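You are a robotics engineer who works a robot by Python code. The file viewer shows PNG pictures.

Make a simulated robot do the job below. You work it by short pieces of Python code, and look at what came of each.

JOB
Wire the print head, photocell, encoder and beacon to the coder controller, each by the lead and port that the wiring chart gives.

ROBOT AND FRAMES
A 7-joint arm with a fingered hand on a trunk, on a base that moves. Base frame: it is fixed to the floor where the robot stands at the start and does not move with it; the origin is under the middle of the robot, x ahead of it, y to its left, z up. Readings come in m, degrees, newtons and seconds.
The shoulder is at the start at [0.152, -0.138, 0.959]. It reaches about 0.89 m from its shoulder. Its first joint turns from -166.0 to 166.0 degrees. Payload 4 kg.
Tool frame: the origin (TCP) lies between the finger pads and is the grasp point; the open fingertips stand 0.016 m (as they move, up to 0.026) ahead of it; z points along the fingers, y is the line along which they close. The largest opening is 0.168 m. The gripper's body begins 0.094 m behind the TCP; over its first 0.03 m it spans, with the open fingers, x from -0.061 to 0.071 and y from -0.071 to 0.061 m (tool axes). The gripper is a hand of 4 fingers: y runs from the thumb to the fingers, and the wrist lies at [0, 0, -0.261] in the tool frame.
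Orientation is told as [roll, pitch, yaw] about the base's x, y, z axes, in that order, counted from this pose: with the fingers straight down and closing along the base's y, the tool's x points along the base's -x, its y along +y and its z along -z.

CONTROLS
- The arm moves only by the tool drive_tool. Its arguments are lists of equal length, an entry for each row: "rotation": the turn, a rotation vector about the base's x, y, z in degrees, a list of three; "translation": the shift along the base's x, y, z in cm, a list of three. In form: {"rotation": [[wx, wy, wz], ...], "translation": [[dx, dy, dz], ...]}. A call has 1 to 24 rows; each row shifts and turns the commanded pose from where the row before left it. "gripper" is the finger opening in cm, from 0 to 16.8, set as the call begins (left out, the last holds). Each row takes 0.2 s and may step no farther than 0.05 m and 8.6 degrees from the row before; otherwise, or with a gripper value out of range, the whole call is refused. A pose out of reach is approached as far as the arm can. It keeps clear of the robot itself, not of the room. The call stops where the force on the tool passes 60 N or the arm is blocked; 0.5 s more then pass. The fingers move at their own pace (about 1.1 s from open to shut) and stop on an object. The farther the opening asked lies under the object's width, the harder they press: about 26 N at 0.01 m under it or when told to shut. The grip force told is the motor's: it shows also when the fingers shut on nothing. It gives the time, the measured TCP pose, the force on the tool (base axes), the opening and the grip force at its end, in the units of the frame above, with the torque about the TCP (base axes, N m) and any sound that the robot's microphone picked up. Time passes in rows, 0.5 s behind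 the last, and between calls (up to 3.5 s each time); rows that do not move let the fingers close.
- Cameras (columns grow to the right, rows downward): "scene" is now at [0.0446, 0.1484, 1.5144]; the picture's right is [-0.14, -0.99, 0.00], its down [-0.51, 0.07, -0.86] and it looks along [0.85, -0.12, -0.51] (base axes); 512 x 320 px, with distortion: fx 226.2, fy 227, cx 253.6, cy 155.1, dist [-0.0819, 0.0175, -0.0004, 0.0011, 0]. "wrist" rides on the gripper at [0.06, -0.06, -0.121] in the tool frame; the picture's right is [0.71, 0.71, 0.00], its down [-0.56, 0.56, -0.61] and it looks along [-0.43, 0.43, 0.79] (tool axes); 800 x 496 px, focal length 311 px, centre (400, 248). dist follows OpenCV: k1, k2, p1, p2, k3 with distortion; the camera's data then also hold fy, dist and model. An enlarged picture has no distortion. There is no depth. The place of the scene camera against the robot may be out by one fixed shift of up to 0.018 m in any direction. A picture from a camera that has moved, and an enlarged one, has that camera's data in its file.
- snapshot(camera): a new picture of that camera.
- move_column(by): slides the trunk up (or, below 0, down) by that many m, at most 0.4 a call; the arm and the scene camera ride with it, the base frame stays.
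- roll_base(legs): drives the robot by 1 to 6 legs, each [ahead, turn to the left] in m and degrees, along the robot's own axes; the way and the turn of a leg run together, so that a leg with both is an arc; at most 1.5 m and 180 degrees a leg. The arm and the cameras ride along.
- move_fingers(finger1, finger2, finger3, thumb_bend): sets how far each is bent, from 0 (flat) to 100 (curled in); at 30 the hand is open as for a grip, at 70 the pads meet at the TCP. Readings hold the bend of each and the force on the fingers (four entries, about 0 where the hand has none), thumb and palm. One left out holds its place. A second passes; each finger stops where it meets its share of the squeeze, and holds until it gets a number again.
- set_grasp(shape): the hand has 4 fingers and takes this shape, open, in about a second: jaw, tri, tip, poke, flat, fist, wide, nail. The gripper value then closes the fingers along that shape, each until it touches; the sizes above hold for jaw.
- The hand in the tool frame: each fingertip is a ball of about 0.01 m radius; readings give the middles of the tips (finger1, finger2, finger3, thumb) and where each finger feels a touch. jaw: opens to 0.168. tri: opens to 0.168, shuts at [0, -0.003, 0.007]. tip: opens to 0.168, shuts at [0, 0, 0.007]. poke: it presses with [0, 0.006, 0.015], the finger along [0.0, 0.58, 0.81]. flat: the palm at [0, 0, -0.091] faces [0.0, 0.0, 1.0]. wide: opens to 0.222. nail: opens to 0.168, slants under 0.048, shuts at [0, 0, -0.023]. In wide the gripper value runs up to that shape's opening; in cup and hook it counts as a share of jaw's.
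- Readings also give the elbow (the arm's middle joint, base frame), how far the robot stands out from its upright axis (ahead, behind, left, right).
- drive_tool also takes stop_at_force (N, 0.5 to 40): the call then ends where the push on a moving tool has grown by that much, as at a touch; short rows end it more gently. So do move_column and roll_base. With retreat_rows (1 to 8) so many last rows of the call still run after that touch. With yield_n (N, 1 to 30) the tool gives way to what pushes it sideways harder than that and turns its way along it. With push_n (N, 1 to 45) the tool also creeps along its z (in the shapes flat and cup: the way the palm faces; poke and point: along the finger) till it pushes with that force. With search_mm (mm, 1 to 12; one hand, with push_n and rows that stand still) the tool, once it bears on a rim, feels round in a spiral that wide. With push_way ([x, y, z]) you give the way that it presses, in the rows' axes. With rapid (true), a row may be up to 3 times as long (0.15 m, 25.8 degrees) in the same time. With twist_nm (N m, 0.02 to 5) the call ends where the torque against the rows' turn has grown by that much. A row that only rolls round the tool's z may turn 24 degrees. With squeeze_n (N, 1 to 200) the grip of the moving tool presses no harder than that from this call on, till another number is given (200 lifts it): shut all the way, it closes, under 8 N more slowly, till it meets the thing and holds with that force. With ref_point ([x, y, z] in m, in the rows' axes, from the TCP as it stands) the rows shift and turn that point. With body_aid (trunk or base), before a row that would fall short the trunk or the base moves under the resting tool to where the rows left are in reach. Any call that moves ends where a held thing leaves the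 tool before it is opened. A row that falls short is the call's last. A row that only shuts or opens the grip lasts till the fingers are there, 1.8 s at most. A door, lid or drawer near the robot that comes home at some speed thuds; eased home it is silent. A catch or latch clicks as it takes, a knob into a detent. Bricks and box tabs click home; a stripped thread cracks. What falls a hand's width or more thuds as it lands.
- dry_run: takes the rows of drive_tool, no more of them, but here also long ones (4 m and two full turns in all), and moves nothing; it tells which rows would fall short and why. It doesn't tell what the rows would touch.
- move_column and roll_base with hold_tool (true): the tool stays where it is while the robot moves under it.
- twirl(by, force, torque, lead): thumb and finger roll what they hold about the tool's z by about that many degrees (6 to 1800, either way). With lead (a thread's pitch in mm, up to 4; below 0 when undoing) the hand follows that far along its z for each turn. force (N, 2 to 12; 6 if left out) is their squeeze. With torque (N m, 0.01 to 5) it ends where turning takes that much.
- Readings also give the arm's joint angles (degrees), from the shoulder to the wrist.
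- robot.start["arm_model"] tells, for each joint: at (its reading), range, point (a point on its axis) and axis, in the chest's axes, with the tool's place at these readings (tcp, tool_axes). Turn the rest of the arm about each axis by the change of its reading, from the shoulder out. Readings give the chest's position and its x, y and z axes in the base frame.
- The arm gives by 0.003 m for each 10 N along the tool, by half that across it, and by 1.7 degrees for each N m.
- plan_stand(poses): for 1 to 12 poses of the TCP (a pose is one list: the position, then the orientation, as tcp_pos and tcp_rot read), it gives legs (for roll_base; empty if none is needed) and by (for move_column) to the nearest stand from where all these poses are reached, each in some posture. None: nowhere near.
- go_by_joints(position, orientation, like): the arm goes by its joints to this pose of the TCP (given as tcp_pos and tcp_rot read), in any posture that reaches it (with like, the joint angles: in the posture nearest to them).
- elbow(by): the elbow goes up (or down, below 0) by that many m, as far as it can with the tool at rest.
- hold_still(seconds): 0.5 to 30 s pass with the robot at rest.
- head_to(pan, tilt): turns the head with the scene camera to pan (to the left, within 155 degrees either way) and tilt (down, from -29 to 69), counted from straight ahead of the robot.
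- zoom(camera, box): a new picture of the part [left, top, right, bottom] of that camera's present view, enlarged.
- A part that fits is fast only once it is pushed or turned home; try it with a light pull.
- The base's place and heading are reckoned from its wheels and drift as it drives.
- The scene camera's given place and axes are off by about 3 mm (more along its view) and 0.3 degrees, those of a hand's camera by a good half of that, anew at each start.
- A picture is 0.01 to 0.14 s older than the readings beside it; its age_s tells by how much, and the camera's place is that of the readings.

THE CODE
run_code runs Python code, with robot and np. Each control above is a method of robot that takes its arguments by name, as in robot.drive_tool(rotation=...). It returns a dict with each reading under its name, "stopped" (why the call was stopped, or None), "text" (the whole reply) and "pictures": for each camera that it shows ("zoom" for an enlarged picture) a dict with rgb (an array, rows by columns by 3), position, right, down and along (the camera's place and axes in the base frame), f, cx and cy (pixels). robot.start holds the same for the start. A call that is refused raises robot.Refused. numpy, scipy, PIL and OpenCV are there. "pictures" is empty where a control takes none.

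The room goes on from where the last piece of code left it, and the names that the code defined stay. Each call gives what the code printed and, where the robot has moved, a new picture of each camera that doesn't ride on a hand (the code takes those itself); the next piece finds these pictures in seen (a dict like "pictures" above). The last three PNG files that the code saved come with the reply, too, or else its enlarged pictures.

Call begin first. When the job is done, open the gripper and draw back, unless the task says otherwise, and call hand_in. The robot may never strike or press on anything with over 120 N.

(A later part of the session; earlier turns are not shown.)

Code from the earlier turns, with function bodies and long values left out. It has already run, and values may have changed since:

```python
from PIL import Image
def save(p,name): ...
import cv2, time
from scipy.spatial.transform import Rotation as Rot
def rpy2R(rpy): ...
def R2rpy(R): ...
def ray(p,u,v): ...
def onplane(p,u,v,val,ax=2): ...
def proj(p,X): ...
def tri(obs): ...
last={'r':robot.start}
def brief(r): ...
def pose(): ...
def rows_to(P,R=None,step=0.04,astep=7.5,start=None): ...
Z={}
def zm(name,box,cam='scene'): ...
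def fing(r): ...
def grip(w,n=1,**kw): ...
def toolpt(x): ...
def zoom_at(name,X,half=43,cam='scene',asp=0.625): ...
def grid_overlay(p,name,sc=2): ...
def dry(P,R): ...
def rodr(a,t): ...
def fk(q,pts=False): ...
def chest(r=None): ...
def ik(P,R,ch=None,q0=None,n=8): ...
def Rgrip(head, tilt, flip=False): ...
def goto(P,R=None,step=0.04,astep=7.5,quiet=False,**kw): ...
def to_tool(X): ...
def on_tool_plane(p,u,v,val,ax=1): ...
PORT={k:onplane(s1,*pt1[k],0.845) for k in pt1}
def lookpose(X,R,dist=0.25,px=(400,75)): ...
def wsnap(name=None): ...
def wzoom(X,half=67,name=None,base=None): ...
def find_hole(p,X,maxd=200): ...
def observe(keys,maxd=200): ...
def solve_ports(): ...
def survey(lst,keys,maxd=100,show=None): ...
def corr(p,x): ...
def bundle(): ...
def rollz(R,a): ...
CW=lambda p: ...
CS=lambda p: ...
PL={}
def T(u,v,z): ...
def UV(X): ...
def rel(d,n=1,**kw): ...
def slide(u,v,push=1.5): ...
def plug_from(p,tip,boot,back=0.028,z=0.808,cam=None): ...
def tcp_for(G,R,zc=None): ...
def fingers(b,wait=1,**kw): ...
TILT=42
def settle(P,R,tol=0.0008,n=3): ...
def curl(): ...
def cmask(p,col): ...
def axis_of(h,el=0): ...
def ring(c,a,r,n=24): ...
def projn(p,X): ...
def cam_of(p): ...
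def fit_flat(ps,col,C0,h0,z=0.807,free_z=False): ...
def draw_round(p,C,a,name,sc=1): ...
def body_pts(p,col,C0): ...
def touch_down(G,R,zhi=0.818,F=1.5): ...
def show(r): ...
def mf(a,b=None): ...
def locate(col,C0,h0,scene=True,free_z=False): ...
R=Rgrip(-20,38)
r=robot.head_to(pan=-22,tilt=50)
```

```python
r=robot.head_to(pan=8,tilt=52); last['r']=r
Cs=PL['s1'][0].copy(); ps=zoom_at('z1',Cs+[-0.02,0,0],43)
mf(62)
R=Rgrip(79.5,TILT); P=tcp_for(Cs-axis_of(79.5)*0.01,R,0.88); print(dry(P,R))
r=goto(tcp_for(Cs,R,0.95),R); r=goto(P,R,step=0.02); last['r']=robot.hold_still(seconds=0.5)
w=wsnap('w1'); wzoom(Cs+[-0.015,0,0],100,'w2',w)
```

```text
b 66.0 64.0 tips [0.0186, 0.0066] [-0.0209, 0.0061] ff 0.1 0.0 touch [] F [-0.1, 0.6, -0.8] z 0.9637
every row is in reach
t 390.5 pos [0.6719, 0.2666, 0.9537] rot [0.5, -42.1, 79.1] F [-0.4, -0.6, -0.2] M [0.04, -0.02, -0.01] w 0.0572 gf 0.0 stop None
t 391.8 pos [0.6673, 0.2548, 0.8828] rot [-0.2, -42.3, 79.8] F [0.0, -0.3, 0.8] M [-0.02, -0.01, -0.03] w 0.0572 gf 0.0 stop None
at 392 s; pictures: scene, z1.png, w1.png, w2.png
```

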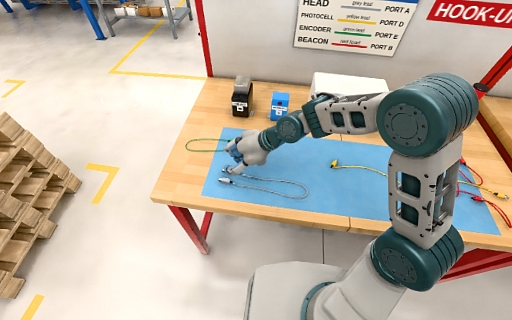

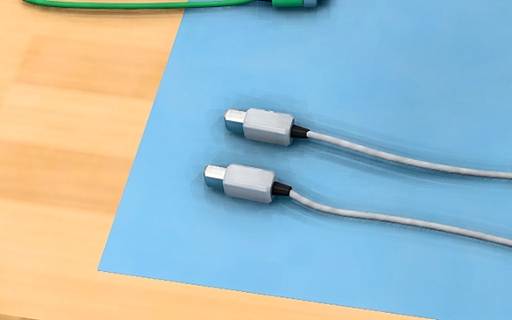

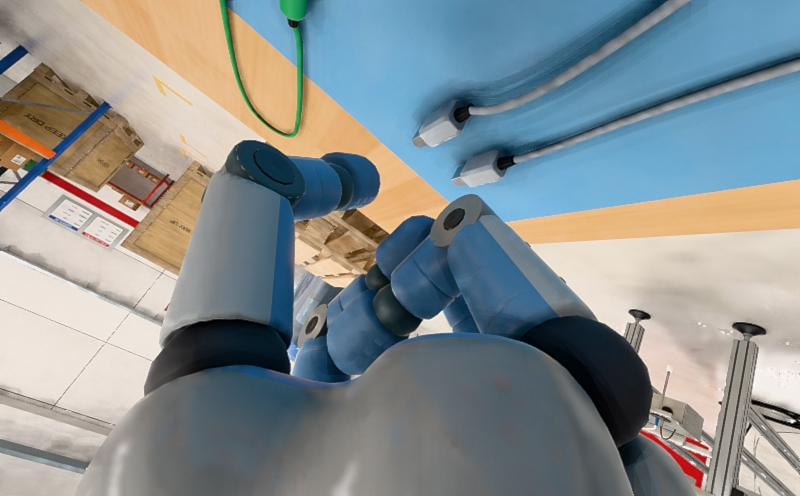

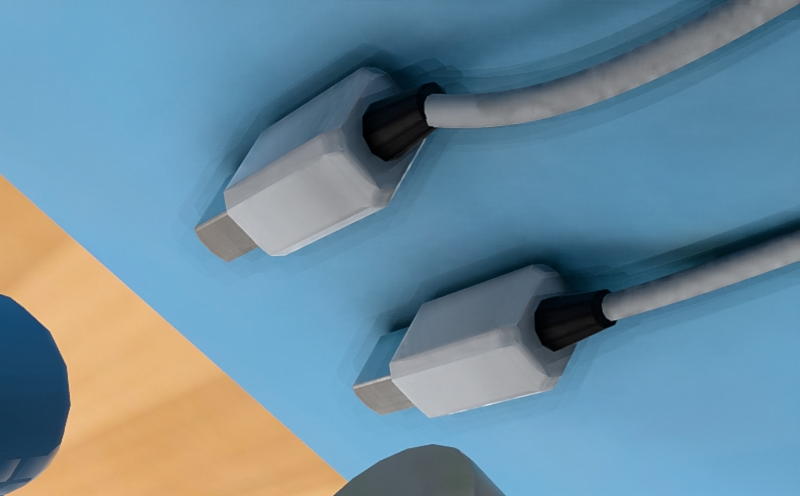

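```python
def box_edges(c,M,lo,hi):
    V=np.array([[x,y,z] for x in (lo[0],hi[0]) for y in (lo[1],hi[1]) for z in (lo[2],hi[2])])
    E=[(i,j) for i in range(8) for j in range(i+1,8) if bin(i^j).count('1')==1]
    return c+V@M.T,E
def frame_of(h,el=0,roll=0):
    a=axis_of(h,el); l=np.cross([0,0,1],a); l/=np.linalg.norm(l); return np.c_[a,l,np.cross(a,l)]@Rot.from_euler('x',roll,degrees=True).as_matrix()
def draw_grey(p,C,M,name,sc=1,W=0.018,H=0.013,w=0.013,hh=0.008,L=0.028,TL=0.012,im=None):
    q=cam_of(p)
    if im is None:
        im=np.ascontiguousarray(p['rgb']).astype(np.uint8).copy()
        if sc!=1: im=cv2.resize(im,None,fx=sc,fy=sc,interpolation=cv2.INTER_CUBIC)
    P2=lambda X:((projn(q,X)+0.5)*sc-0.5).round().astype(np.int32)
    for lo,hi,col in [((-L/2,-W/2,-H/2),(L/2,W/2,H/2),(255,255,0)),((L/2,-w/2,-hh/2),(L/2+TL,w/2,hh/2),(255,0,0))]:
        V,E=box_edges(C,M,lo,hi); U=P2(V)
        for i,j in E: cv2.line(im,tuple(map(int,U[i])),tuple(map(int,U[j])),col,1)
    cv2.polylines(im,[P2(ring(C-M[:,0]*(L/2+0.01),M[:,0],0.0028))],True,(0,255,0),1)
    Image.fromarray(im).save(name); return im
w2=Z['w2']
print('boot end',tri([(CW(w2),432,104),(CS(ps),308,134)]),tri([(CW(w2),608,306),(CS(ps),291,192)]))
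a,_=tri([(CW(w2),196,231),(CS(ps),229,109.5)]); b,_2=tri([(CW(w2),226,262),(CS(ps),225,121)]); print(a,b,_,_2,np.linalg.norm(a-b))
C=np.array([0.6735,0.2717,0.809]); M=frame_of(79.6,0,90)
draw_grey(w2,C,M,'o1.png'); draw_grey(ps,C,M,'o2.png',2)
# port opening from earlier close wrist view
q=CW(Z['z2']) if Z['z2']['rgb'].shape[1]==800 else None
pa=zoom_at('z3',PORT['H'],43)
```

```text
boot end (array([0.66914761, 0.24840182, 0.80686569]), [0.0007, 0.0007]) (array([0.62914782, 0.25390438, 0.80665044]), [0.0007, 0.0007])
[0.67986847 0.29618661 0.81302754] [0.672328   0.29772405 0.81252947] [0.0008, 0.0008] [0.0013, 0.0013] 0.007711702257456341
at 392 s; pictures: o1.png, o2.png, z3.png
```

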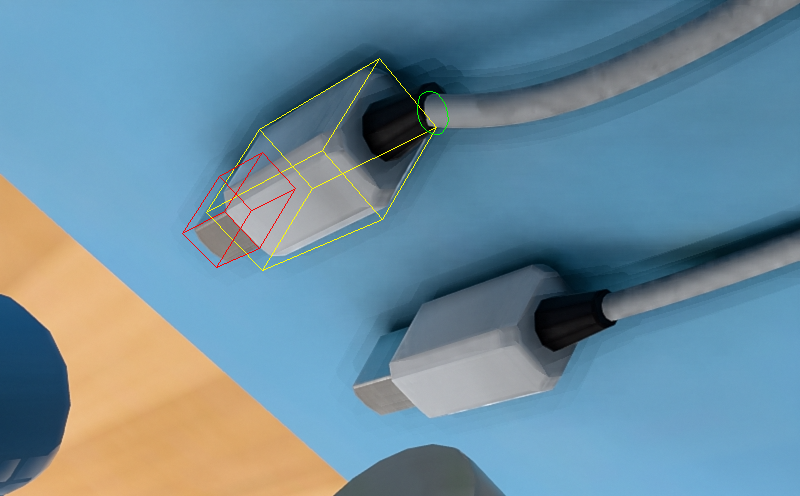

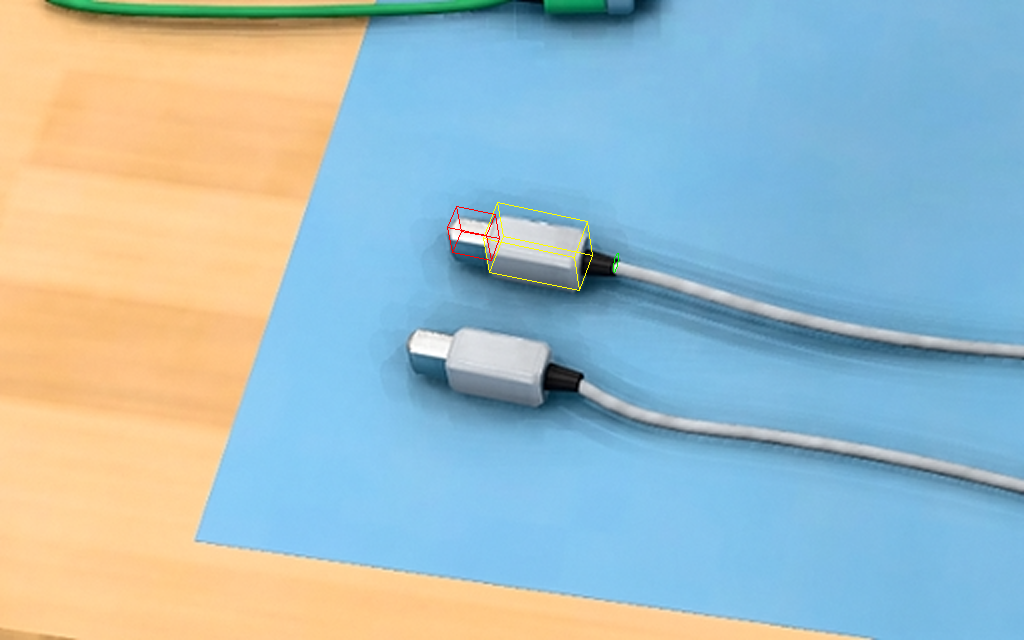

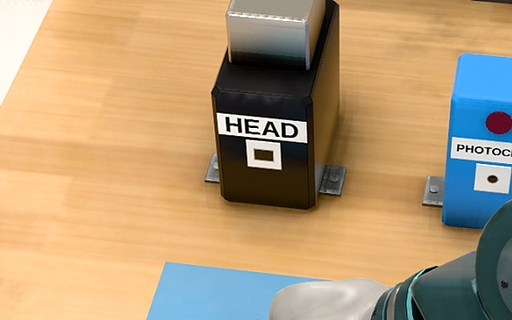

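```python
rel([0,0,0],1,squeeze_n=200)
for i in range(3): r=robot.move_fingers(finger2=5,thumb_bend=40)
last['r']=r; fing(r)
hs=81; Cs1=np.array([0.6725,0.272,0.8075]); nfar=axis_of(hs-90)
R=Rgrip(hs,15); tip=np.array(r['fingertips'][3])
def tcp_tip(X,R,tip): return np.asarray(X)-R@tip
X=Cs1+nfar*0.003; X[2]=0.816+0.011+0.02
print(dry(tcp_tip(X,R,tip),R))
r=goto(tcp_tip(X+[0,0,0.02],R,tip),R); 
settle(tcp_tip(X-[0,0,0.013],R,tip),R)
r=rel([0,0,-0.012],10,stop_at_force=1.5); show(r); print(toolpt(r['fingertips'][3]),[toolpt(t) for t in r.get('touch') or [] if t])
zoom_at('z1',Cs1,43); w=wsnap('w1')
```

```text
t 392.5 pos [0.6677, 0.2549, 0.8831] rot [-0.2, -42.2, 79.7] F [0.4, -0.4, -0.3] M [0.03, -0.02, 0.0] w 0.0572 gf 0.1 stop None
fingers bend [100.0, 0.0, 88.0, 40.0] w 0.0836 tips [[-0.0229, 0.0, -0.0559], [-0.0003, 0.1269, -0.0159], [0.0156, 0.0008, -0.0289], [0.0001, -0.0725, 0.0069]] ff [0.0, 0.1, 0.0, 0.0, 0.0, 0.0]
every row is in reach
t 397.4 pos [0.607, 0.2828, 0.8738] rot [0.0, -15.0, 81.3] F [0.4, -0.1, -0.4] M [-0.02, 0.04, 0.02] w 0.0836 gf 0.1 stop None
t 399.0 pos [0.6031, 0.2811, 0.84] rot [-0.1, -14.8, 81.3] F [0.0, -0.7, -0.3] M [0.05, 0.03, -0.02] w 0.0836 gf 0.0 stop None
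t 401.2 pos [0.6007, 0.2801, 0.8343] rot [-0.2, -14.8, 81.3] F [-0.2, 0.2, 0.5] M [0.0, -0.05, -0.03] w 0.0837 gf 0.5 stop stopped in row 8: the force on the tool changed by as much as was asked; the commanded pose now lies on the row's line, as far along as the tool got
 b 0.0 40.0 tips [0.1282, -0.0162] [-0.0725, 0.0069] ff 0.0 0.7 touch [[0.0056, -0.0786, 0.0159]] F [-0.2, 0.2, 0.5] z 0.8343
[0.67263138 0.27071283 0.82784809] [array([0.67823481, 0.26679621, 0.81776237])]
at 401 s; pictures: scene, z1.png, w1.png
```

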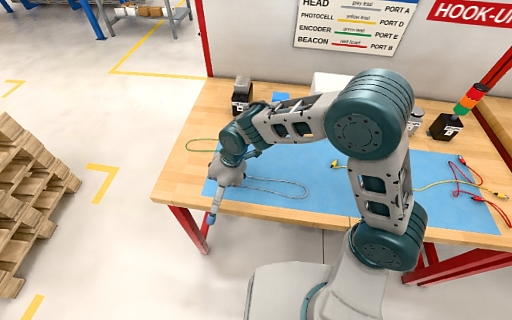

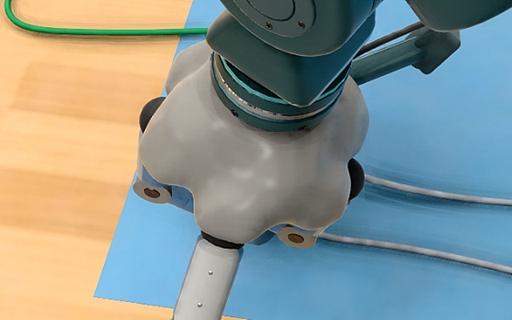

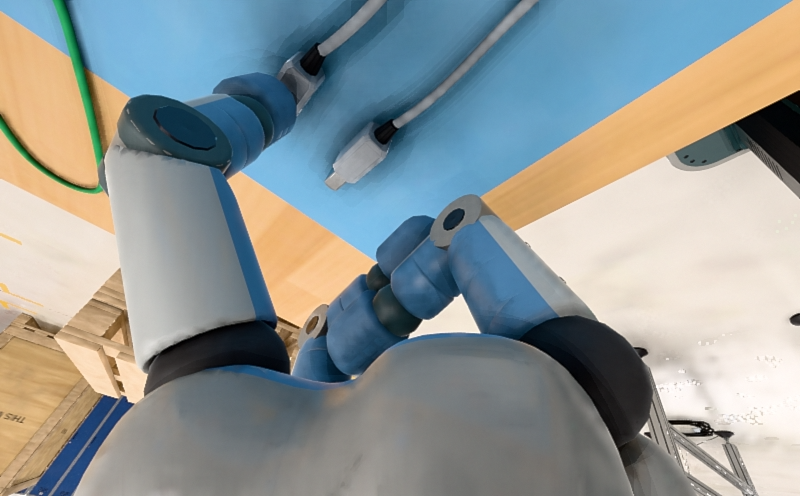

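```python
r=rel(nfar*0.007,5,push_n=1.5,push_way=[0,0,-1]); show(r); w=wsnap(); wzoom(Cs1,100,'w2',w)
r=rel(nfar*0.007,5,push_n=1.5,push_way=[0,0,-1]); show(r); w=wsnap(); wzoom(Cs1,100,'w3',w)
```

```text
t 402.6 pos [0.6086, 0.2789, 0.8312] rot [0.0, -14.9, 81.5] F [0.1, 0.6, 1.5] M [0.02, -0.08, 0.05] w 0.0837 gf 0.3 stop None
 b 0.0 40.0 tips [0.1282, -0.0162] [-0.0725, 0.0069] ff 0.1 1.0 touch [[0.0023, -0.072, 0.0154]] F [0.1, 0.6, 1.5] z 0.8312
t 404.2 pos [0.6156, 0.2779, 0.8307] rot [-0.3, -14.9, 81.3] F [-0.5, -0.3, 1.7] M [0.0, -0.07, 0.0] w 0.0836 gf 0.7 stop None
 b 0.0 40.0 tips [0.1282, -0.0162] [-0.0725, 0.0069] ff 0.1 1.1 touch [[0.0013, -0.0685, 0.0138]] F [-0.5, -0.3, 1.7] z 0.8307
at 405 s; pictures: scene, w2.png, w3.png
```

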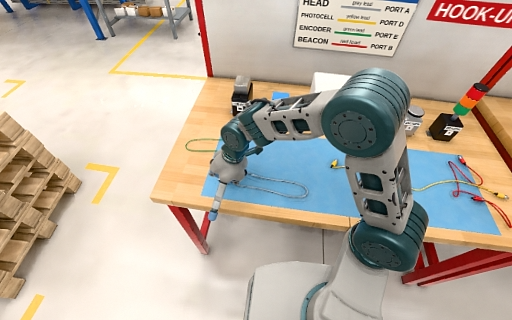

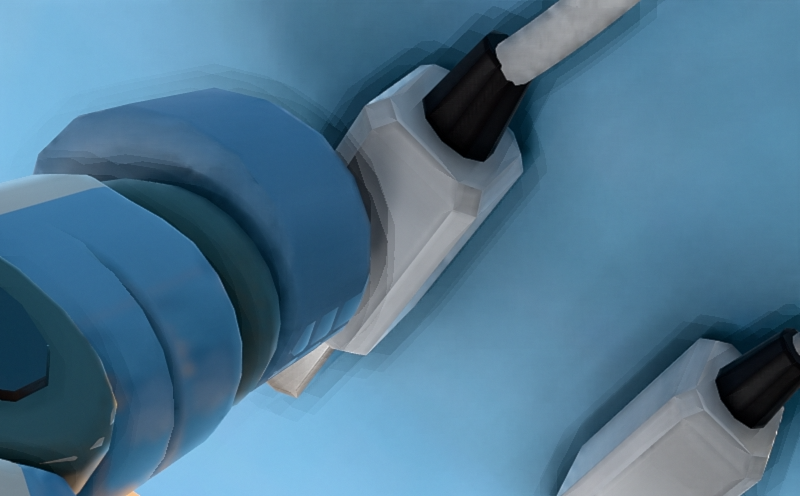

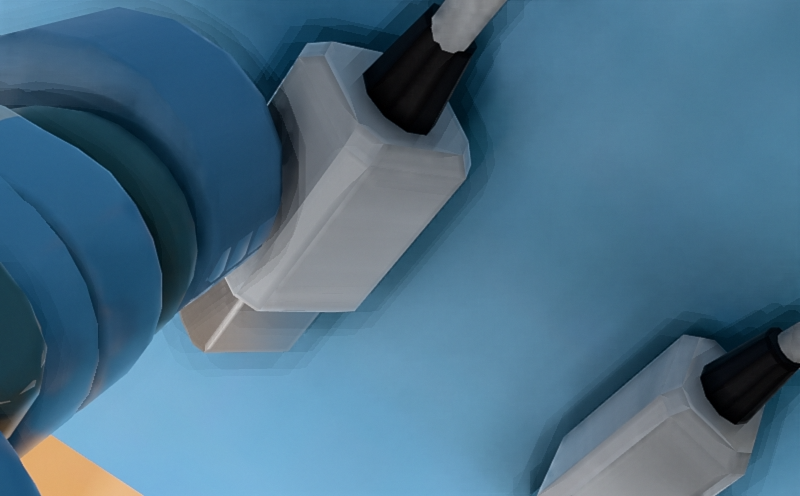

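```python
r=rel(nfar*0.004,3,push_n=1.2,push_way=[0,0,-1]); show(r)
r=rel(nfar*0.008+[0,0,0.001],6); show(r)
r=rel([0,0,0.04],4); w=wsnap('w1'); wzoom(Cs1+nfar*0.01,100,'w3',w)
```

```text
t 405.7 pos [0.6201, 0.2778, 0.8312] rot [0.0, -15.0, 81.4] F [-1.5, 1.2, 0.3] M [0.01, -0.01, 0.02] w 0.0886 gf 0.0 stop None
 b 0.0 37.0 tips [0.1282, -0.0162] [-0.0793, 0.0058] ff 0.0 0.0 touch [] F [-1.5, 1.2, 0.3] z 0.8312
t 407.2 pos [0.628, 0.2771, 0.831] rot [0.0, -15.0, 81.4] F [-0.3, 0.3, -0.2] M [0.03, -0.03, 0.05] w 0.0835 gf 0.0 stop None
 b 0.0 41.0 tips [0.1282, -0.0162] [-0.0732, 0.006] ff 0.1 0.0 touch [] F [-0.3, 0.3, -0.2] z 0.831
t 408.4 pos [0.6278, 0.2771, 0.8716] rot [0.0, -15.0, 81.4] F [0.1, 0.0, 0.3] M [0.02, -0.03, 0.01] w 0.0835 gf 0.0 stop None
at 408 s; pictures: scene, w1.png, w3.png
```

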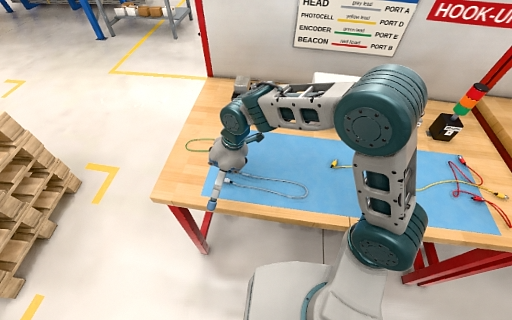

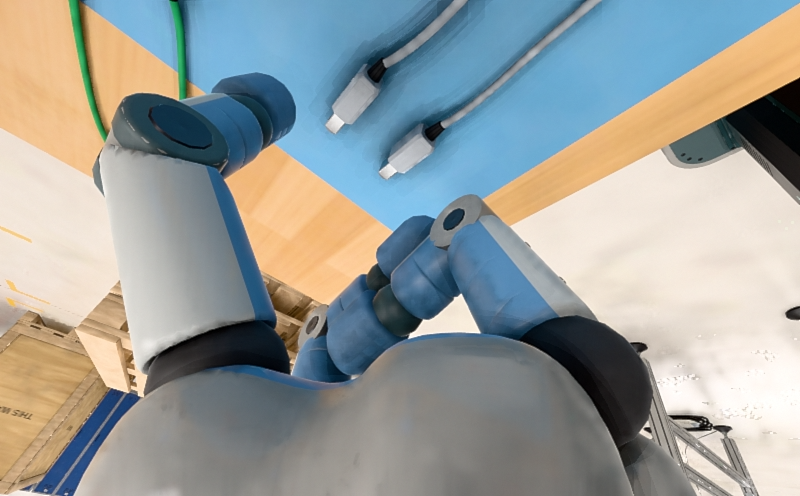

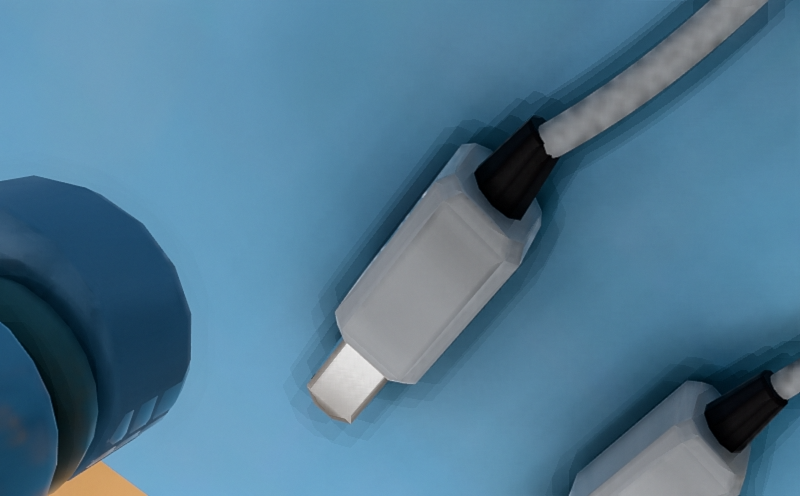

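```python
w3=Z['w3']
be=onplane(CW(w3),546,134,0.8085); tt=onplane(CW(w3),329,402,0.8145); print(be,tt,np.linalg.norm((tt-be)[:2]))
print('top face edges',[onplane(CW(w3),*uv,0.8175).round(4) for uv in [(440,198),(503,258),(345,325),(402,370)]])
d=tt-be; hs=np.degrees(np.arctan2(d[1],d[0])); Cs1=be+axis_of(hs)*0.024; nfar=axis_of(hs-90); print(hs,Cs1)
draw_grey(w3,Cs1,frame_of(hs,0,90),'o1.png',W=0.018,H=0.014,w=0.012,hh=0.008)
```

```text
[0.67321918 0.24715933 0.8085    ] [0.67925852 0.29505149 0.8145    ] 0.048271451959881986
top face edges [array([0.6799, 0.258 , 0.8175]), array([0.6698, 0.259 , 0.8175]), array([0.6823, 0.2809, 0.8175]), array([0.673 , 0.2813, 0.8175])]
82.81276974126274 [0.67622187 0.27097075 0.8085    ]
at 408 s; pictures: o1.png
```

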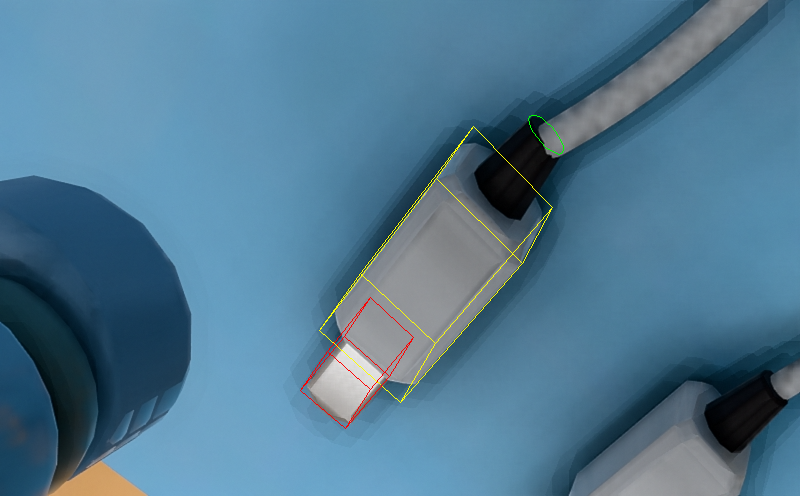

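```python
for i in range(1): r=robot.move_fingers(thumb_bend=40)
last['r']=r; tip=np.array(r['fingertips'][3]); R=Rgrip(hs,8)
X=Cs1+nfar*0.0055; X[2]=0.8178+0.0085+0.004
goto(tcp_tip(X+[0,0,0.015],R,tip),R,quiet=True); settle(tcp_tip(X,R,tip),R)
r=rel([0,0,-0.007],7,stop_at_force=1.5); show(r); print((toolpt(r['fingertips'][3])-Cs1)@nfar,[toolpt(t) for t in r.get('touch') or [] if t])
for i in range(5):
    r=rel(nfar*0.004,3,push_n=1.5,push_way=[0,0,-1]); show(r); t=toolpt(r['fingertips'][3]); print('   tip',((t-Cs1)@nfar).round(4),t[2].round(4))
    if i==3: w=wsnap(); wzoom(Cs1+nfar*0.01,100,'w2',w)
    if r['finger forces'][4]<0.3: break
w=wsnap(); wzoom(Cs1+nfar*0.01,100,'w3',w)
```

```text
t 411.1 pos [0.6089, 0.279, 0.8369] rot [0.0, -8.2, 82.9] F [0.1, 0.3, 0.5] M [-0.01, 0.03, -0.03] w 0.0835 gf 0.1 stop None
t 413.2 pos [0.6101, 0.278, 0.8322] rot [-0.3, -8.3, 83.1] F [0.6, 0.3, 2.6] M [0.01, -0.18, 0.01] w 0.0843 gf 1.3 stop stopped in row 7: the force on the tool changed by as much as was asked; the commanded pose now lies on the row's line, as far along as the tool got
 b 0.0 39.0 tips [0.1282, -0.0162] [-0.0725, 0.0088] ff 0.0 2.6 touch [[0.0011, -0.0715, 0.0148]] F [0.6, 0.3, 2.6] z 0.8322
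0.006057304863990879 [array([0.68127751, 0.27038775, 0.81776688])]
t 414.3 pos [0.6129, 0.2775, 0.8317] rot [-0.3, -8.3, 83.0] F [0.1, -0.5, 3.1] M [-0.04, -0.25, -0.02] w 0.0842 gf 1.5 stop None
 b 0.0 39.0 tips [0.1282, -0.0162] [-0.0733, 0.0068] ff 0.1 3.0 touch [[0.0015, -0.0712, 0.0158]] F [0.1, -0.5, 3.1] z 0.8317
   tip 0.0097 0.8253
t 415.4 pos [0.6167, 0.2772, 0.8301] rot [0.1, -8.2, 82.9] F [0.0, -0.2, 0.5] M [-0.01, -0.01, -0.03] w 0.0839 gf 0.1 stop None
 b 0.0 41.0 tips [0.1282, -0.0162] [-0.0738, 0.0057] ff 0.1 0.0 touch [] F [0.0, -0.2, 0.5] z 0.8301
   tip 0.014 0.8243
at 415 s; pictures: scene, w3.png
```

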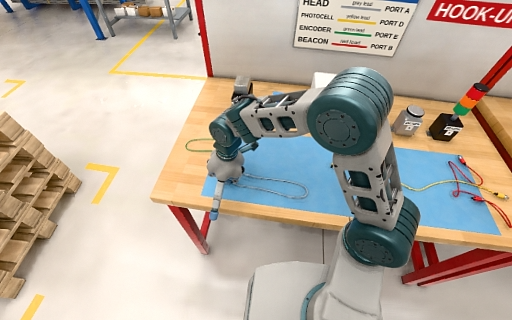

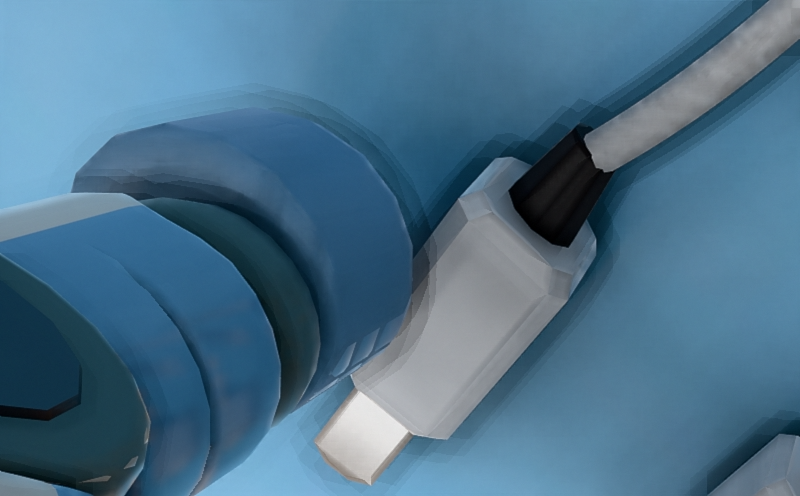

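```python
r=rel([0,0,0.012],2); r=robot.move_fingers(thumb_bend=40); last['r']=r; tip=np.array(r['fingertips'][3])
be=onplane(CW(w3),598,152,0.8085) if False else onplane(CW(Z['w3']),598,152,0.8085); tt=onplane(CW(Z['w3']),344,463,0.8145); d=tt-be; hs=np.degrees(np.arctan2(d[1],d[0])); Cs1=(be+tt)/2; Cs1[2]=0.8085; nfar=axis_of(hs-90); print(hs,Cs1,np.linalg.norm(d[:2]))
def flip(Cs,hs,off=0.003):
    nfar=axis_of(hs-90); R=Rgrip(hs,8); tip=np.array(last['r']['fingertips'][3])
    X=Cs+nfar*off; X[2]=0.8178+0.0075+0.005
    goto(tcp_tip(X+[0,0,0.01],R,tip),R,quiet=True); settle(tcp_tip(X,R,tip),R)
    r=rel([0,0,-0.008],8,stop_at_force=1.5); show(r); print((toolpt(r['fingertips'][3])-Cs)@nfar,[toolpt(t) for t in r.get('touch') or [] if t])
    for i in range(5):
        r=rel(nfar*0.004,3,push_n=1.2,push_way=[0,0,-1]); show(r); t=toolpt(r['fingertips'][3]); print('   tip',((t-Cs)@nfar).round(4),t[2].round(4))
        if i>=2: w=wsnap(); wzoom(Cs+nfar*0.01,100,'f%d'%i,w)
        if r['finger forces'][4]<0.3: break
flip(Cs1,hs)
```

```text
t 416.0 pos [0.6157, 0.2772, 0.8416] rot [0.0, -8.3, 82.9] F [0.4, 0.4, 0.1] M [-0.02, -0.02, -0.03] w 0.084 gf 0.1 stop None
82.2813311068538 [0.67671805 0.27289206 0.8085    ] 0.04869669250963887
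t 419.3 pos [0.6063, 0.2825, 0.835] rot [-0.1, -7.9, 82.1] F [-0.1, -0.1, 0.1] M [-0.02, 0.0, 0.03] w 0.084 gf 0.0 stop None
t 421.0 pos [0.6067, 0.2823, 0.8313] rot [-0.2, -7.8, 82.2] F [0.5, 0.2, 0.8] M [-0.03, -0.07, 0.02] w 0.0833 gf 0.8 stop stopped in row 6: the force on the tool changed by as much as was asked; the commanded pose now lies on the row's line, as far along as the tool got
 b 0.0 40.0 tips [0.1282, -0.0162] [-0.0721, 0.0069] ff 0.0 1.4 touch [[0.0032, -0.0742, 0.0153]] F [0.5, 0.2, 0.8] z 0.8313
0.0014779099980845821 [array([0.68011272, 0.27110406, 0.81596397])]
t 422.2 pos [0.6096, 0.283, 0.8325] rot [-0.2, -7.8, 82.2] F [-0.2, 1.6, 0.9] M [-0.01, -0.06, 0.05] w 0.0831 gf 0.2 stop None
 b 0.0 40.0 tips [0.1282, -0.0162] [-0.0721, 0.0069] ff 0.0 1.0 touch [[0.0011, -0.071, 0.0147]] F [-0.2, 1.6, 0.9] z 0.8325
   tip 0.0043 0.8259
t 423.5 pos [0.6152, 0.28, 0.8318] rot [-0.2, -7.7, 82.2] F [0.0, -1.0, 0.5] M [0.01, -0.01, 0.02] w 0.082 gf 0.1 stop None
 b 0.0 41.0 tips [0.1282, -0.0162] [-0.0704, 0.0068] ff 0.0 0.0 touch [] F [0.0, -1.0, 0.5] z 0.8318
   tip 0.0085 0.8253
at 424 s; pictures: scene
```

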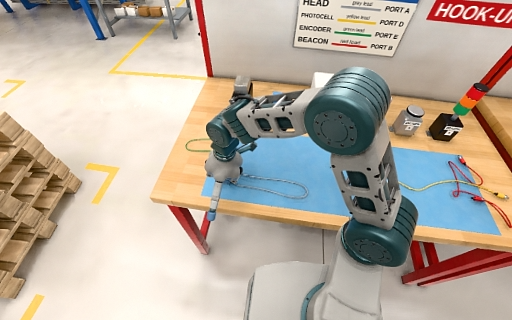

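```python
w=wsnap(); wzoom(Cs1+nfar*0.005,100,'w2',w)
r=rel([0,0,0.025],3); w=wsnap(); wzoom(Cs1+nfar*0.005,100,'w3',w)
```

```text
t 424.5 pos [0.6142, 0.2807, 0.8557] rot [-0.2, -7.8, 82.2] F [-0.3, 0.8, -0.2] M [-0.01, 0.02, -0.01] w 0.0836 gf 0.0 stop None
at 425 s; pictures: scene, w2.png, w3.png
```

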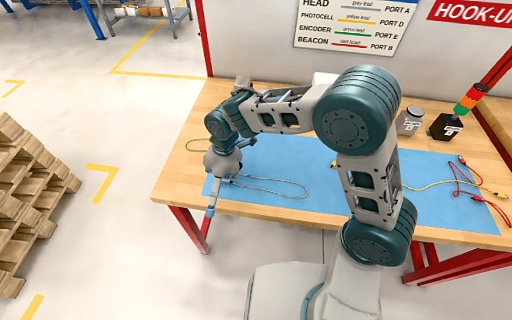

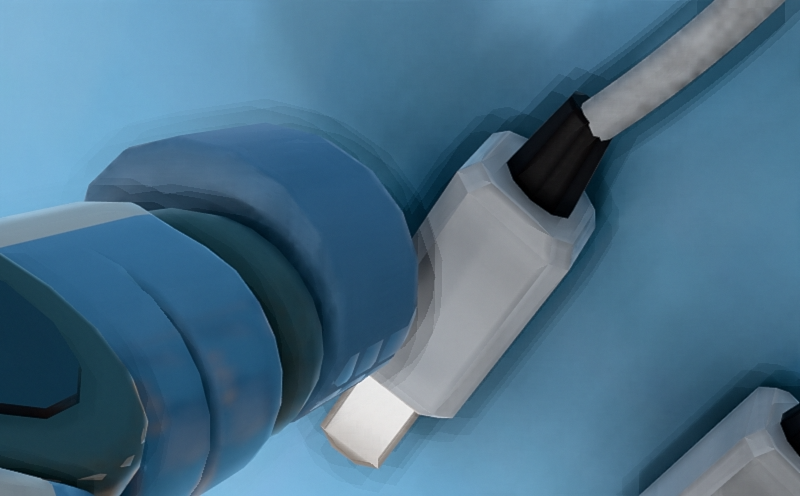

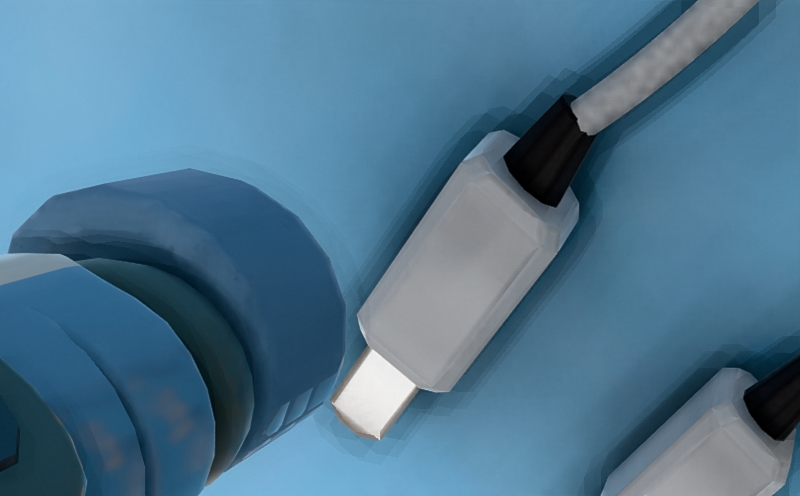

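```python
be=onplane(CW(Z['w3']),584,120,0.8085); tt=onplane(CW(Z['w3']),357,421,0.8145); d=tt-be; hs=np.degrees(np.arctan2(d[1],d[0])); Cs1=(be+tt)/2; Cs1[2]=0.8085; nfar=axis_of(hs-90); print(hs,Cs1,np.linalg.norm(d[:2]))
def flip(Cs,hs,off=0.003,F=3):
    nfar=axis_of(hs-90); R=Rgrip(hs,8); tip=np.array(last['r']['fingertips'][3])
    X=Cs+nfar*off; X[2]=0.8178+0.0075+0.004
    goto(tcp_tip(X+[0,0,0.008],R,tip),R,quiet=True); settle(tcp_tip(X,R,tip),R)
    r=rel([0,0,-0.008],8,stop_at_force=2.5); show(r); print((toolpt(r['fingertips'][3])-Cs)@nfar,[toolpt(t) for t in r.get('touch') or [] if t])
    for i,d in enumerate((0.009,0.004,0.004,0.003)):
        r=rel(nfar*d,int(d*1000),push_n=F,push_way=[0,0,-1]); show(r); t=toolpt(r['fingertips'][3]); print('   tip',((t-Cs)@nfar).round(4),t[2].round(4))
        w=wsnap(); wzoom(Cs+nfar*0.01,100,'f%d'%i,w)
        if r['finger forces'][4]<0.3: break
flip(Cs1,hs)
```

```text
83.38868399543144 [0.67277328 0.27129841 0.8085    ] 0.04839417950226798
t 426.9 pos [0.6018, 0.279, 0.8355] rot [0.1, -8.1, 83.9] F [0.0, 0.0, 0.4] M [-0.01, 0.0, -0.06] w 0.0836 gf 0.1 stop None
t 428.9 pos [0.6041, 0.2792, 0.8327] rot [0.1, -8.2, 83.8] F [-1.1, 0.0, 1.2] M [-0.01, -0.11, 0.03] w 0.0839 gf 0.3 stop stopped in row 7: the force on the tool changed by as much as was asked; the commanded pose now lies on the row's line, as far along as the tool got
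 b 0.0 40.0 tips [0.1282, -0.0162] [-0.0732, 0.0074] ff 0.0 1.7 touch [[0.0012, -0.0733, 0.0153]] F [-1.1, 0.0, 1.2] z 0.8327
0.004049615293878721 [array([0.67705398, 0.27229335, 0.81725867])]
t 431.5 pos [0.6132, 0.2796, 0.8299] rot [0.2, -8.1, 83.7] F [-0.4, -0.7, 0.0] M [-0.02, -0.05, 0.0] w 0.085 gf 0.8 stop None
 b 0.0 38.0 tips [0.1282, -0.0162] [-0.0732, 0.0074] ff 0.0 0.5 touch [[0.0015, -0.0669, 0.0117]] F [-0.4, -0.7, 0.0] z 0.8299
   tip 0.013 0.8223
t 433.1 pos [0.6181, 0.2782, 0.8243] rot [0.3, -8.1, 83.7] F [0.0, 0.6, -0.4] M [0.0, 0.02, -0.02] w 0.0838 gf 0.0 stop None
 b 0.0 40.0 tips [0.1282, -0.0162] [-0.0732, 0.0074] ff 0.0 0.0 touch [] F [0.0, 0.6, -0.4] z 0.8243
   tip 0.018 0.8166
at 433 s; pictures: scene, f0.png, f1.png
```

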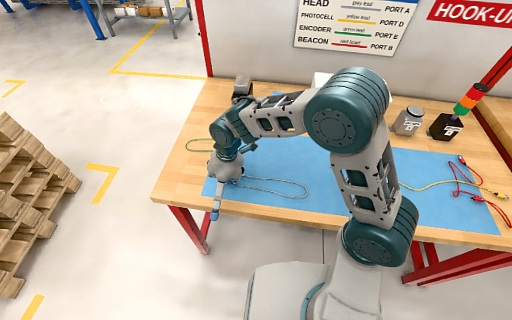

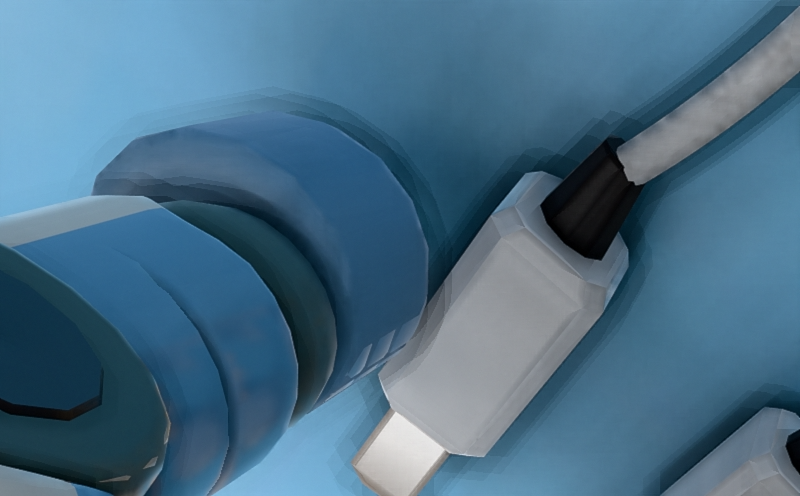

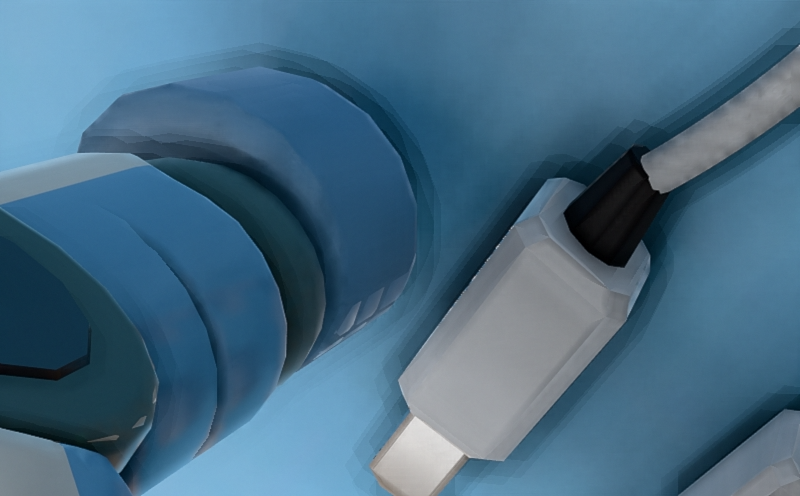

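```python
be=onplane(CW(Z['f1']),655,174,0.8085); tt=onplane(CW(Z['f1']),398,481,0.8145); d=tt-be; hs=np.degrees(np.arctan2(d[1],d[0])); Cs1=(be+tt)/2; Cs1[2]=0.8085; print(hs,Cs1,np.linalg.norm(d[:2]))
r=rel([0,0,0.05],3)
for i in range(4): r=robot.move_fingers(finger2=62,thumb_bend=62)
mf(64); mf(65.3)
R=Rgrip(hs,0); r=goto(tcp_for(Cs1,R,0.865),R); last['r']=robot.hold_still(seconds=0.5)
w=wsnap(); q=wzoom(Cs1,100,'w2',w); draw_grey(q,Cs1,frame_of(hs,0,90),'o1.png',W=0.018,H=0.014,w=0.012,hh=0.008)
```

```text
84.17751728292853 [0.66765803 0.27119961 0.8085    ] 0.0476518842550795
t 434.2 pos [0.6178, 0.2767, 0.874] rot [0.2, -8.1, 83.7] F [0.1, -0.5, -0.1] M [-0.06, 0.0, -0.01] w 0.0838 gf 0.0 stop None
 b 64.0 64.0 tips [0.0219, 0.0068] [-0.0222, 0.0068] ff 0.0 0.0 touch [] F [-0.1, -1.0, 0.1] z 0.8737
 b 65.0 65.0 tips [0.0206, 0.007] [-0.0201, 0.0076] ff 0.0 0.1 touch [] F [-1.1, 0.4, 0.9] z 0.8737
t 441.5 pos [0.6687, 0.2722, 0.8748] rot [0.3, 0.2, 83.8] F [0.7, 0.3, -0.2] M [0.02, -0.06, -0.01] w 0.055 gf 0.1 stop None
at 442 s; pictures: scene, w2.png, o1.png
```

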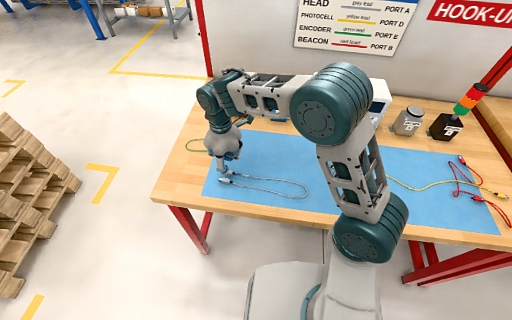

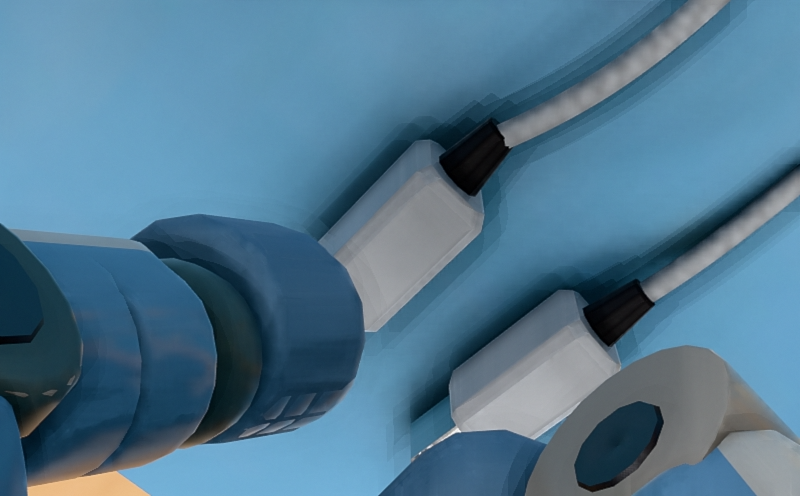

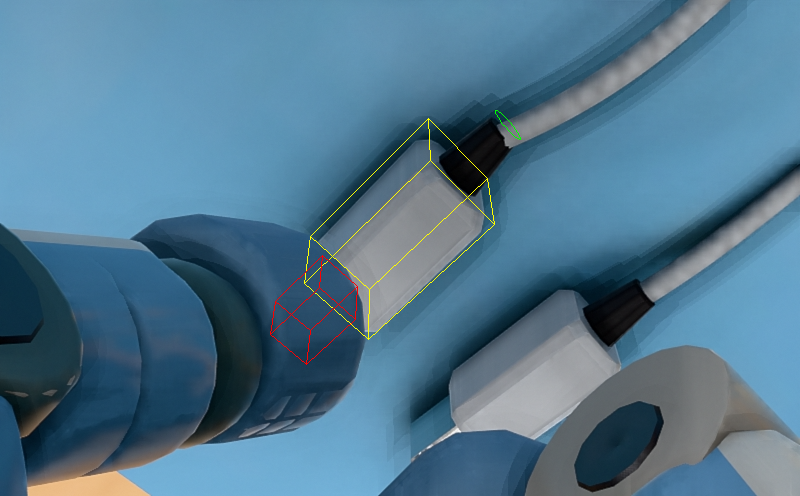

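```python
s2c=(onplane(CW(Z['w2']),645,293,0.8085)+axis_of(81)*0.024); nfar=axis_of(hs-90); print('gap centre dist',(Cs1-s2c)@nfar)
mf(66.5,56); r=mf(66.5,56)
G=Cs1.copy(); f2=np.array(last['r']['fingertips'][1]); dist=(Cs1-s2c)@nfar
off=nfar*(f2[1]-dist/2)
goto(tcp_for(G+off,R,0.84),R,step=0.015,quiet=True); settle(tcp_for(G+off,R,0.83),R)
r=rel([0,0,-0.0165],10,stop_at_force=3); show(r); print(toolpt(r['fingertips'][1]))
w=wsnap(); q=wzoom(Cs1,100,'w2',w)
```

```text
gap centre dist 0.03592303427219293
 b 66.0 56.0 tips [0.0176, 0.0072] [-0.0385, 0.0065] ff 0.0 0.0 touch [] F [-0.4, -0.2, 0.2] z 0.8748
 b 66.0 56.0 tips [0.0176, 0.0072] [-0.0385, 0.0065] ff 0.0 0.0 touch [] F [0.9, -0.1, 0.1] z 0.8748
t 446.4 pos [0.6686, 0.2712, 0.8379] rot [-0.1, -0.3, 84.1] F [0.7, -0.8, 0.3] M [-0.02, -0.01, 0.0] w 0.0624 gf 0.1 stop None
t 448.9 pos [0.6673, 0.2711, 0.8194] rot [-0.1, -0.3, 84.1] F [0.3, -0.8, 0.5] M [-0.02, 0.01, -0.03] w 0.0624 gf 0.4 stop None
 b 66.0 56.0 tips [0.0176, 0.0072] [-0.0385, 0.0065] ff 0.2 0.0 touch [] F [0.3, -0.8, 0.5] z 0.8194
[0.64980965 0.27294551 0.81216939]
at 449 s; pictures: scene, w2.png
```

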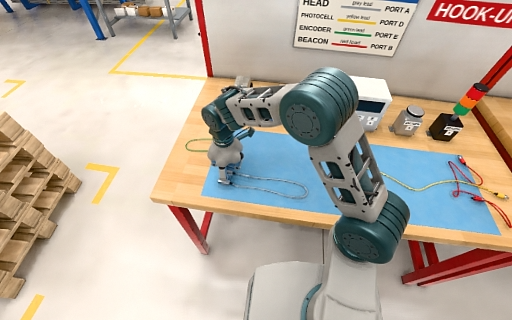

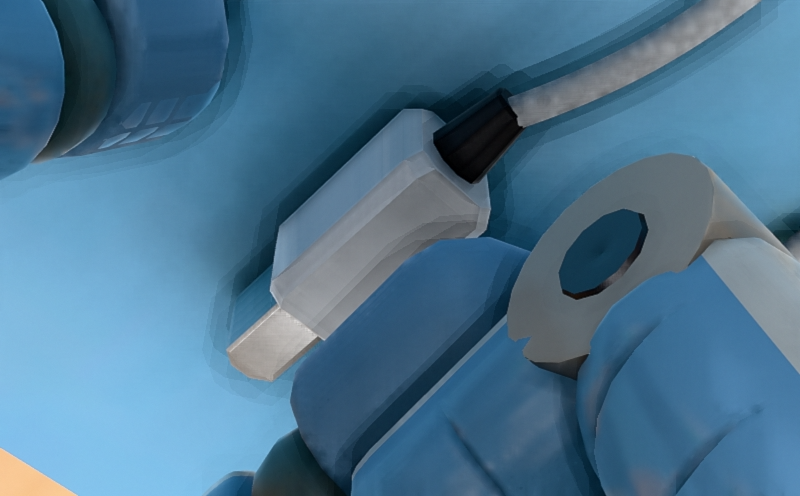

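```python
r=rel([0,0,0.002],1,squeeze_n=14)
mf(66.5,60); mf(66.5,64); mf(66.5,66.5); mf(71); r=robot.hold_still(seconds=1); last['r']=r; show(r)
r=rel([0,0,0.025],8); show(r)
w=wsnap('w1'); q=wzoom(toolpt([0,0,0.012]),100,'w2',w)
```

```text
t 449.5 pos [0.6683, 0.2711, 0.822] rot [-0.1, -0.3, 84.1] F [0.1, -0.8, 0.1] M [0.0, -0.03, -0.03] w 0.0625 gf 0.0 stop None
 b 66.0 60.0 tips [0.0176, 0.0072] [-0.0317, 0.0074] ff 0.0 0.0 touch [] F [-0.6, -0.8, -0.3] z 0.822
 b 66.0 64.0 tips [0.0176, 0.0072] [-0.0222, 0.0067] ff 0.0 0.0 touch [] F [0.6, -0.2, -0.3] z 0.822
 b 66.0 66.0 tips [0.0176, 0.0072] [-0.0178, 0.0063] ff 0.1 0.0 touch [] F [0.4, 0.8, -0.8] z 0.822
 b 63.0 73.0 tips [0.0217, 0.0108] [-0.0041, 0.0038] ff 9.1 6.9 touch [[-0.0005, 0.0184, 0.0119], [-0.0006, 0.0026, 0.0064]] F [1.0, 0.0, 2.1] z 0.8229
 b 64.0 74.0 tips [0.0208, 0.0108] [-0.0041, 0.0038] ff 9.8 7.6 touch [[0.0011, 0.0183, 0.0135], [0.0001, 0.0029, 0.0061]] F [1.4, -0.1, 2.9] z 0.8229
t 456.9 pos [0.6677, 0.2685, 0.8473] rot [-0.1, -0.3, 84.1] F [0.0, -0.7, 0.5] M [0.01, -0.04, 0.0] w 0.0502 gf 6.5 stop None
 b 63.0 72.0 tips [0.0203, 0.0121] [-0.0052, 0.0055] ff 6.3 6.3 touch [[-0.0002, 0.0158, 0.0083], [-0.0002, 0.0012, 0.0071]] F [0.0, -0.7, 0.5] z 0.8473
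at 457 s; pictures: scene, w1.png, w2.png
```

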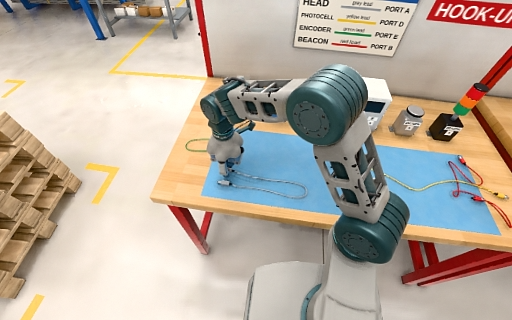

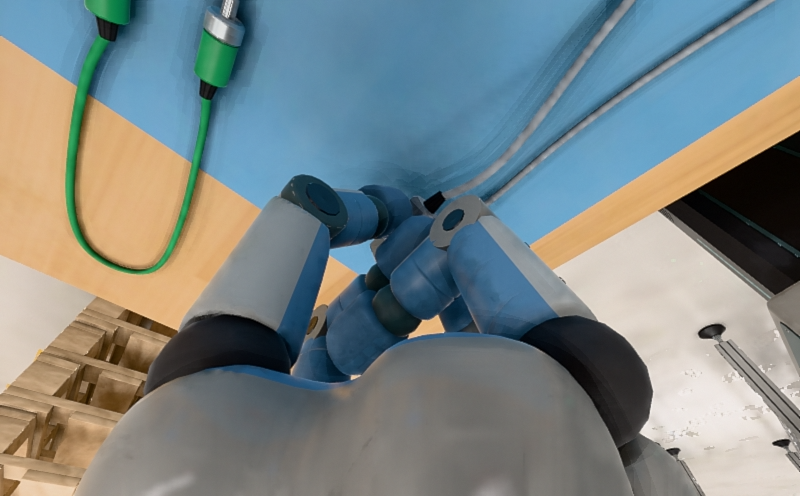

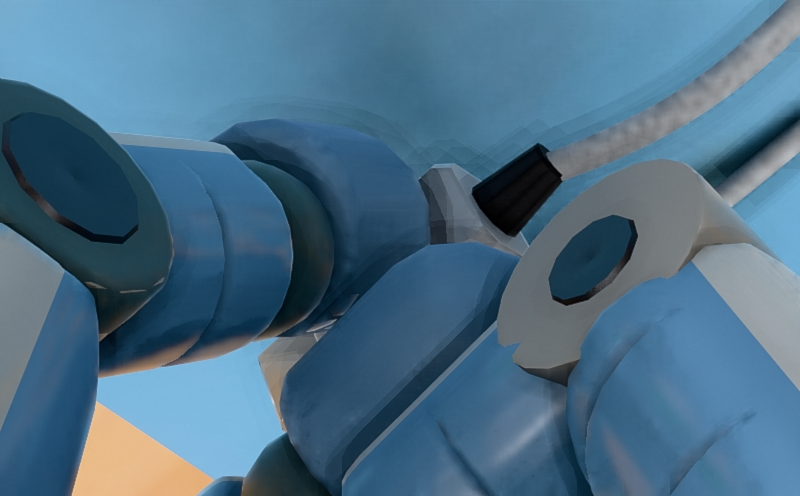

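```python
def Rroll(h,tilt,roll): return Rot.from_rotvec(axis_of(h)*np.radians(roll)).as_matrix()@Rgrip(h,tilt)
hL=20; P=T(-0.18,0.22,0.86); R=Rroll(hL,0,-45); print(dry(P,R))
r=goto(P,Rgrip(hL,0),step=0.015,astep=4); show(r)
if not r['stopped']:
    r=goto(P,R,astep=4); show(r); print(r['joint angles'])
    r=rel([0,0,-0.015],3)
    r=rel([0,0,-0.03],20,stop_at_force=2); show(r); print(toolpt(r['fingertips'][1]),toolpt(r['fingertips'][3]))
zoom_at('z1',toolpt([0,0,0]),43); w=wsnap(); q=wzoom(toolpt([0,0,0.012]),100,'w2',w)
```

```text
every row is in reach
t 460.8 pos [0.7562, 0.0773, 0.8563] rot [0.0, 0.0, 20.1] F [0.2, 0.0, -0.1] M [0.04, -0.03, -0.06] w 0.0502 gf 6.0 stop None
 b 63.0 72.0 tips [0.0203, 0.0121] [-0.0052, 0.0055] ff 6.4 6.3 touch [[-0.0003, 0.017, 0.0084], [0.0004, 0.0021, 0.0061]] F [0.2, 0.0, -0.1] z 0.8563
t 463.8 pos [0.7589, 0.0775, 0.8632] rot [-44.6, -0.2, 19.7] F [0.0, -0.8, -0.9] M [-0.04, 0.0, -0.02] w 0.0496 gf 5.3 stop None
 b 63.0 72.0 tips [0.0203, 0.0121] [-0.0039, 0.0043] ff 5.7 5.5 touch [[0.0002, 0.0171, 0.0097], [-0.0003, 0.003, 0.0068]] F [0.0, -0.8, -0.9] z 0.8632
[-2.2, -57.9, 41.3, 97.9, 64.7, 50.6, -103.3]
t 464.7 pos [0.7583, 0.0779, 0.8454] rot [-44.9, -0.1, 19.7] F [-0.2, 0.4, -0.2] M [-0.02, -0.01, 0.05] w 0.0496 gf 5.6 stop None
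t 467.8 pos [0.7586, 0.0796, 0.8312] rot [-44.7, -0.2, 19.9] F [0.1, -0.9, -0.3] M [-0.01, -0.03, 0.0] w 0.0565 gf 1.0 stop stopped in row 13: the force on the tool changed by as much as was asked; the commanded pose now lies on the row's line, as far along as the tool got
 b 68.0 69.0 tips [0.0121, 0.0101] [-0.016, 0.0089] ff 0.9 0.9 touch [[0.0002, 0.0069, 0.0091], [-0.0006, -0.0078, 0.0071]] F [0.1, -0.9, -0.3] z 0.8312
[0.75833022 0.08109375 0.81551064] [0.76505588 0.06318423 0.83612992]
at 468 s; pictures: scene, z1.png, w2.png
```

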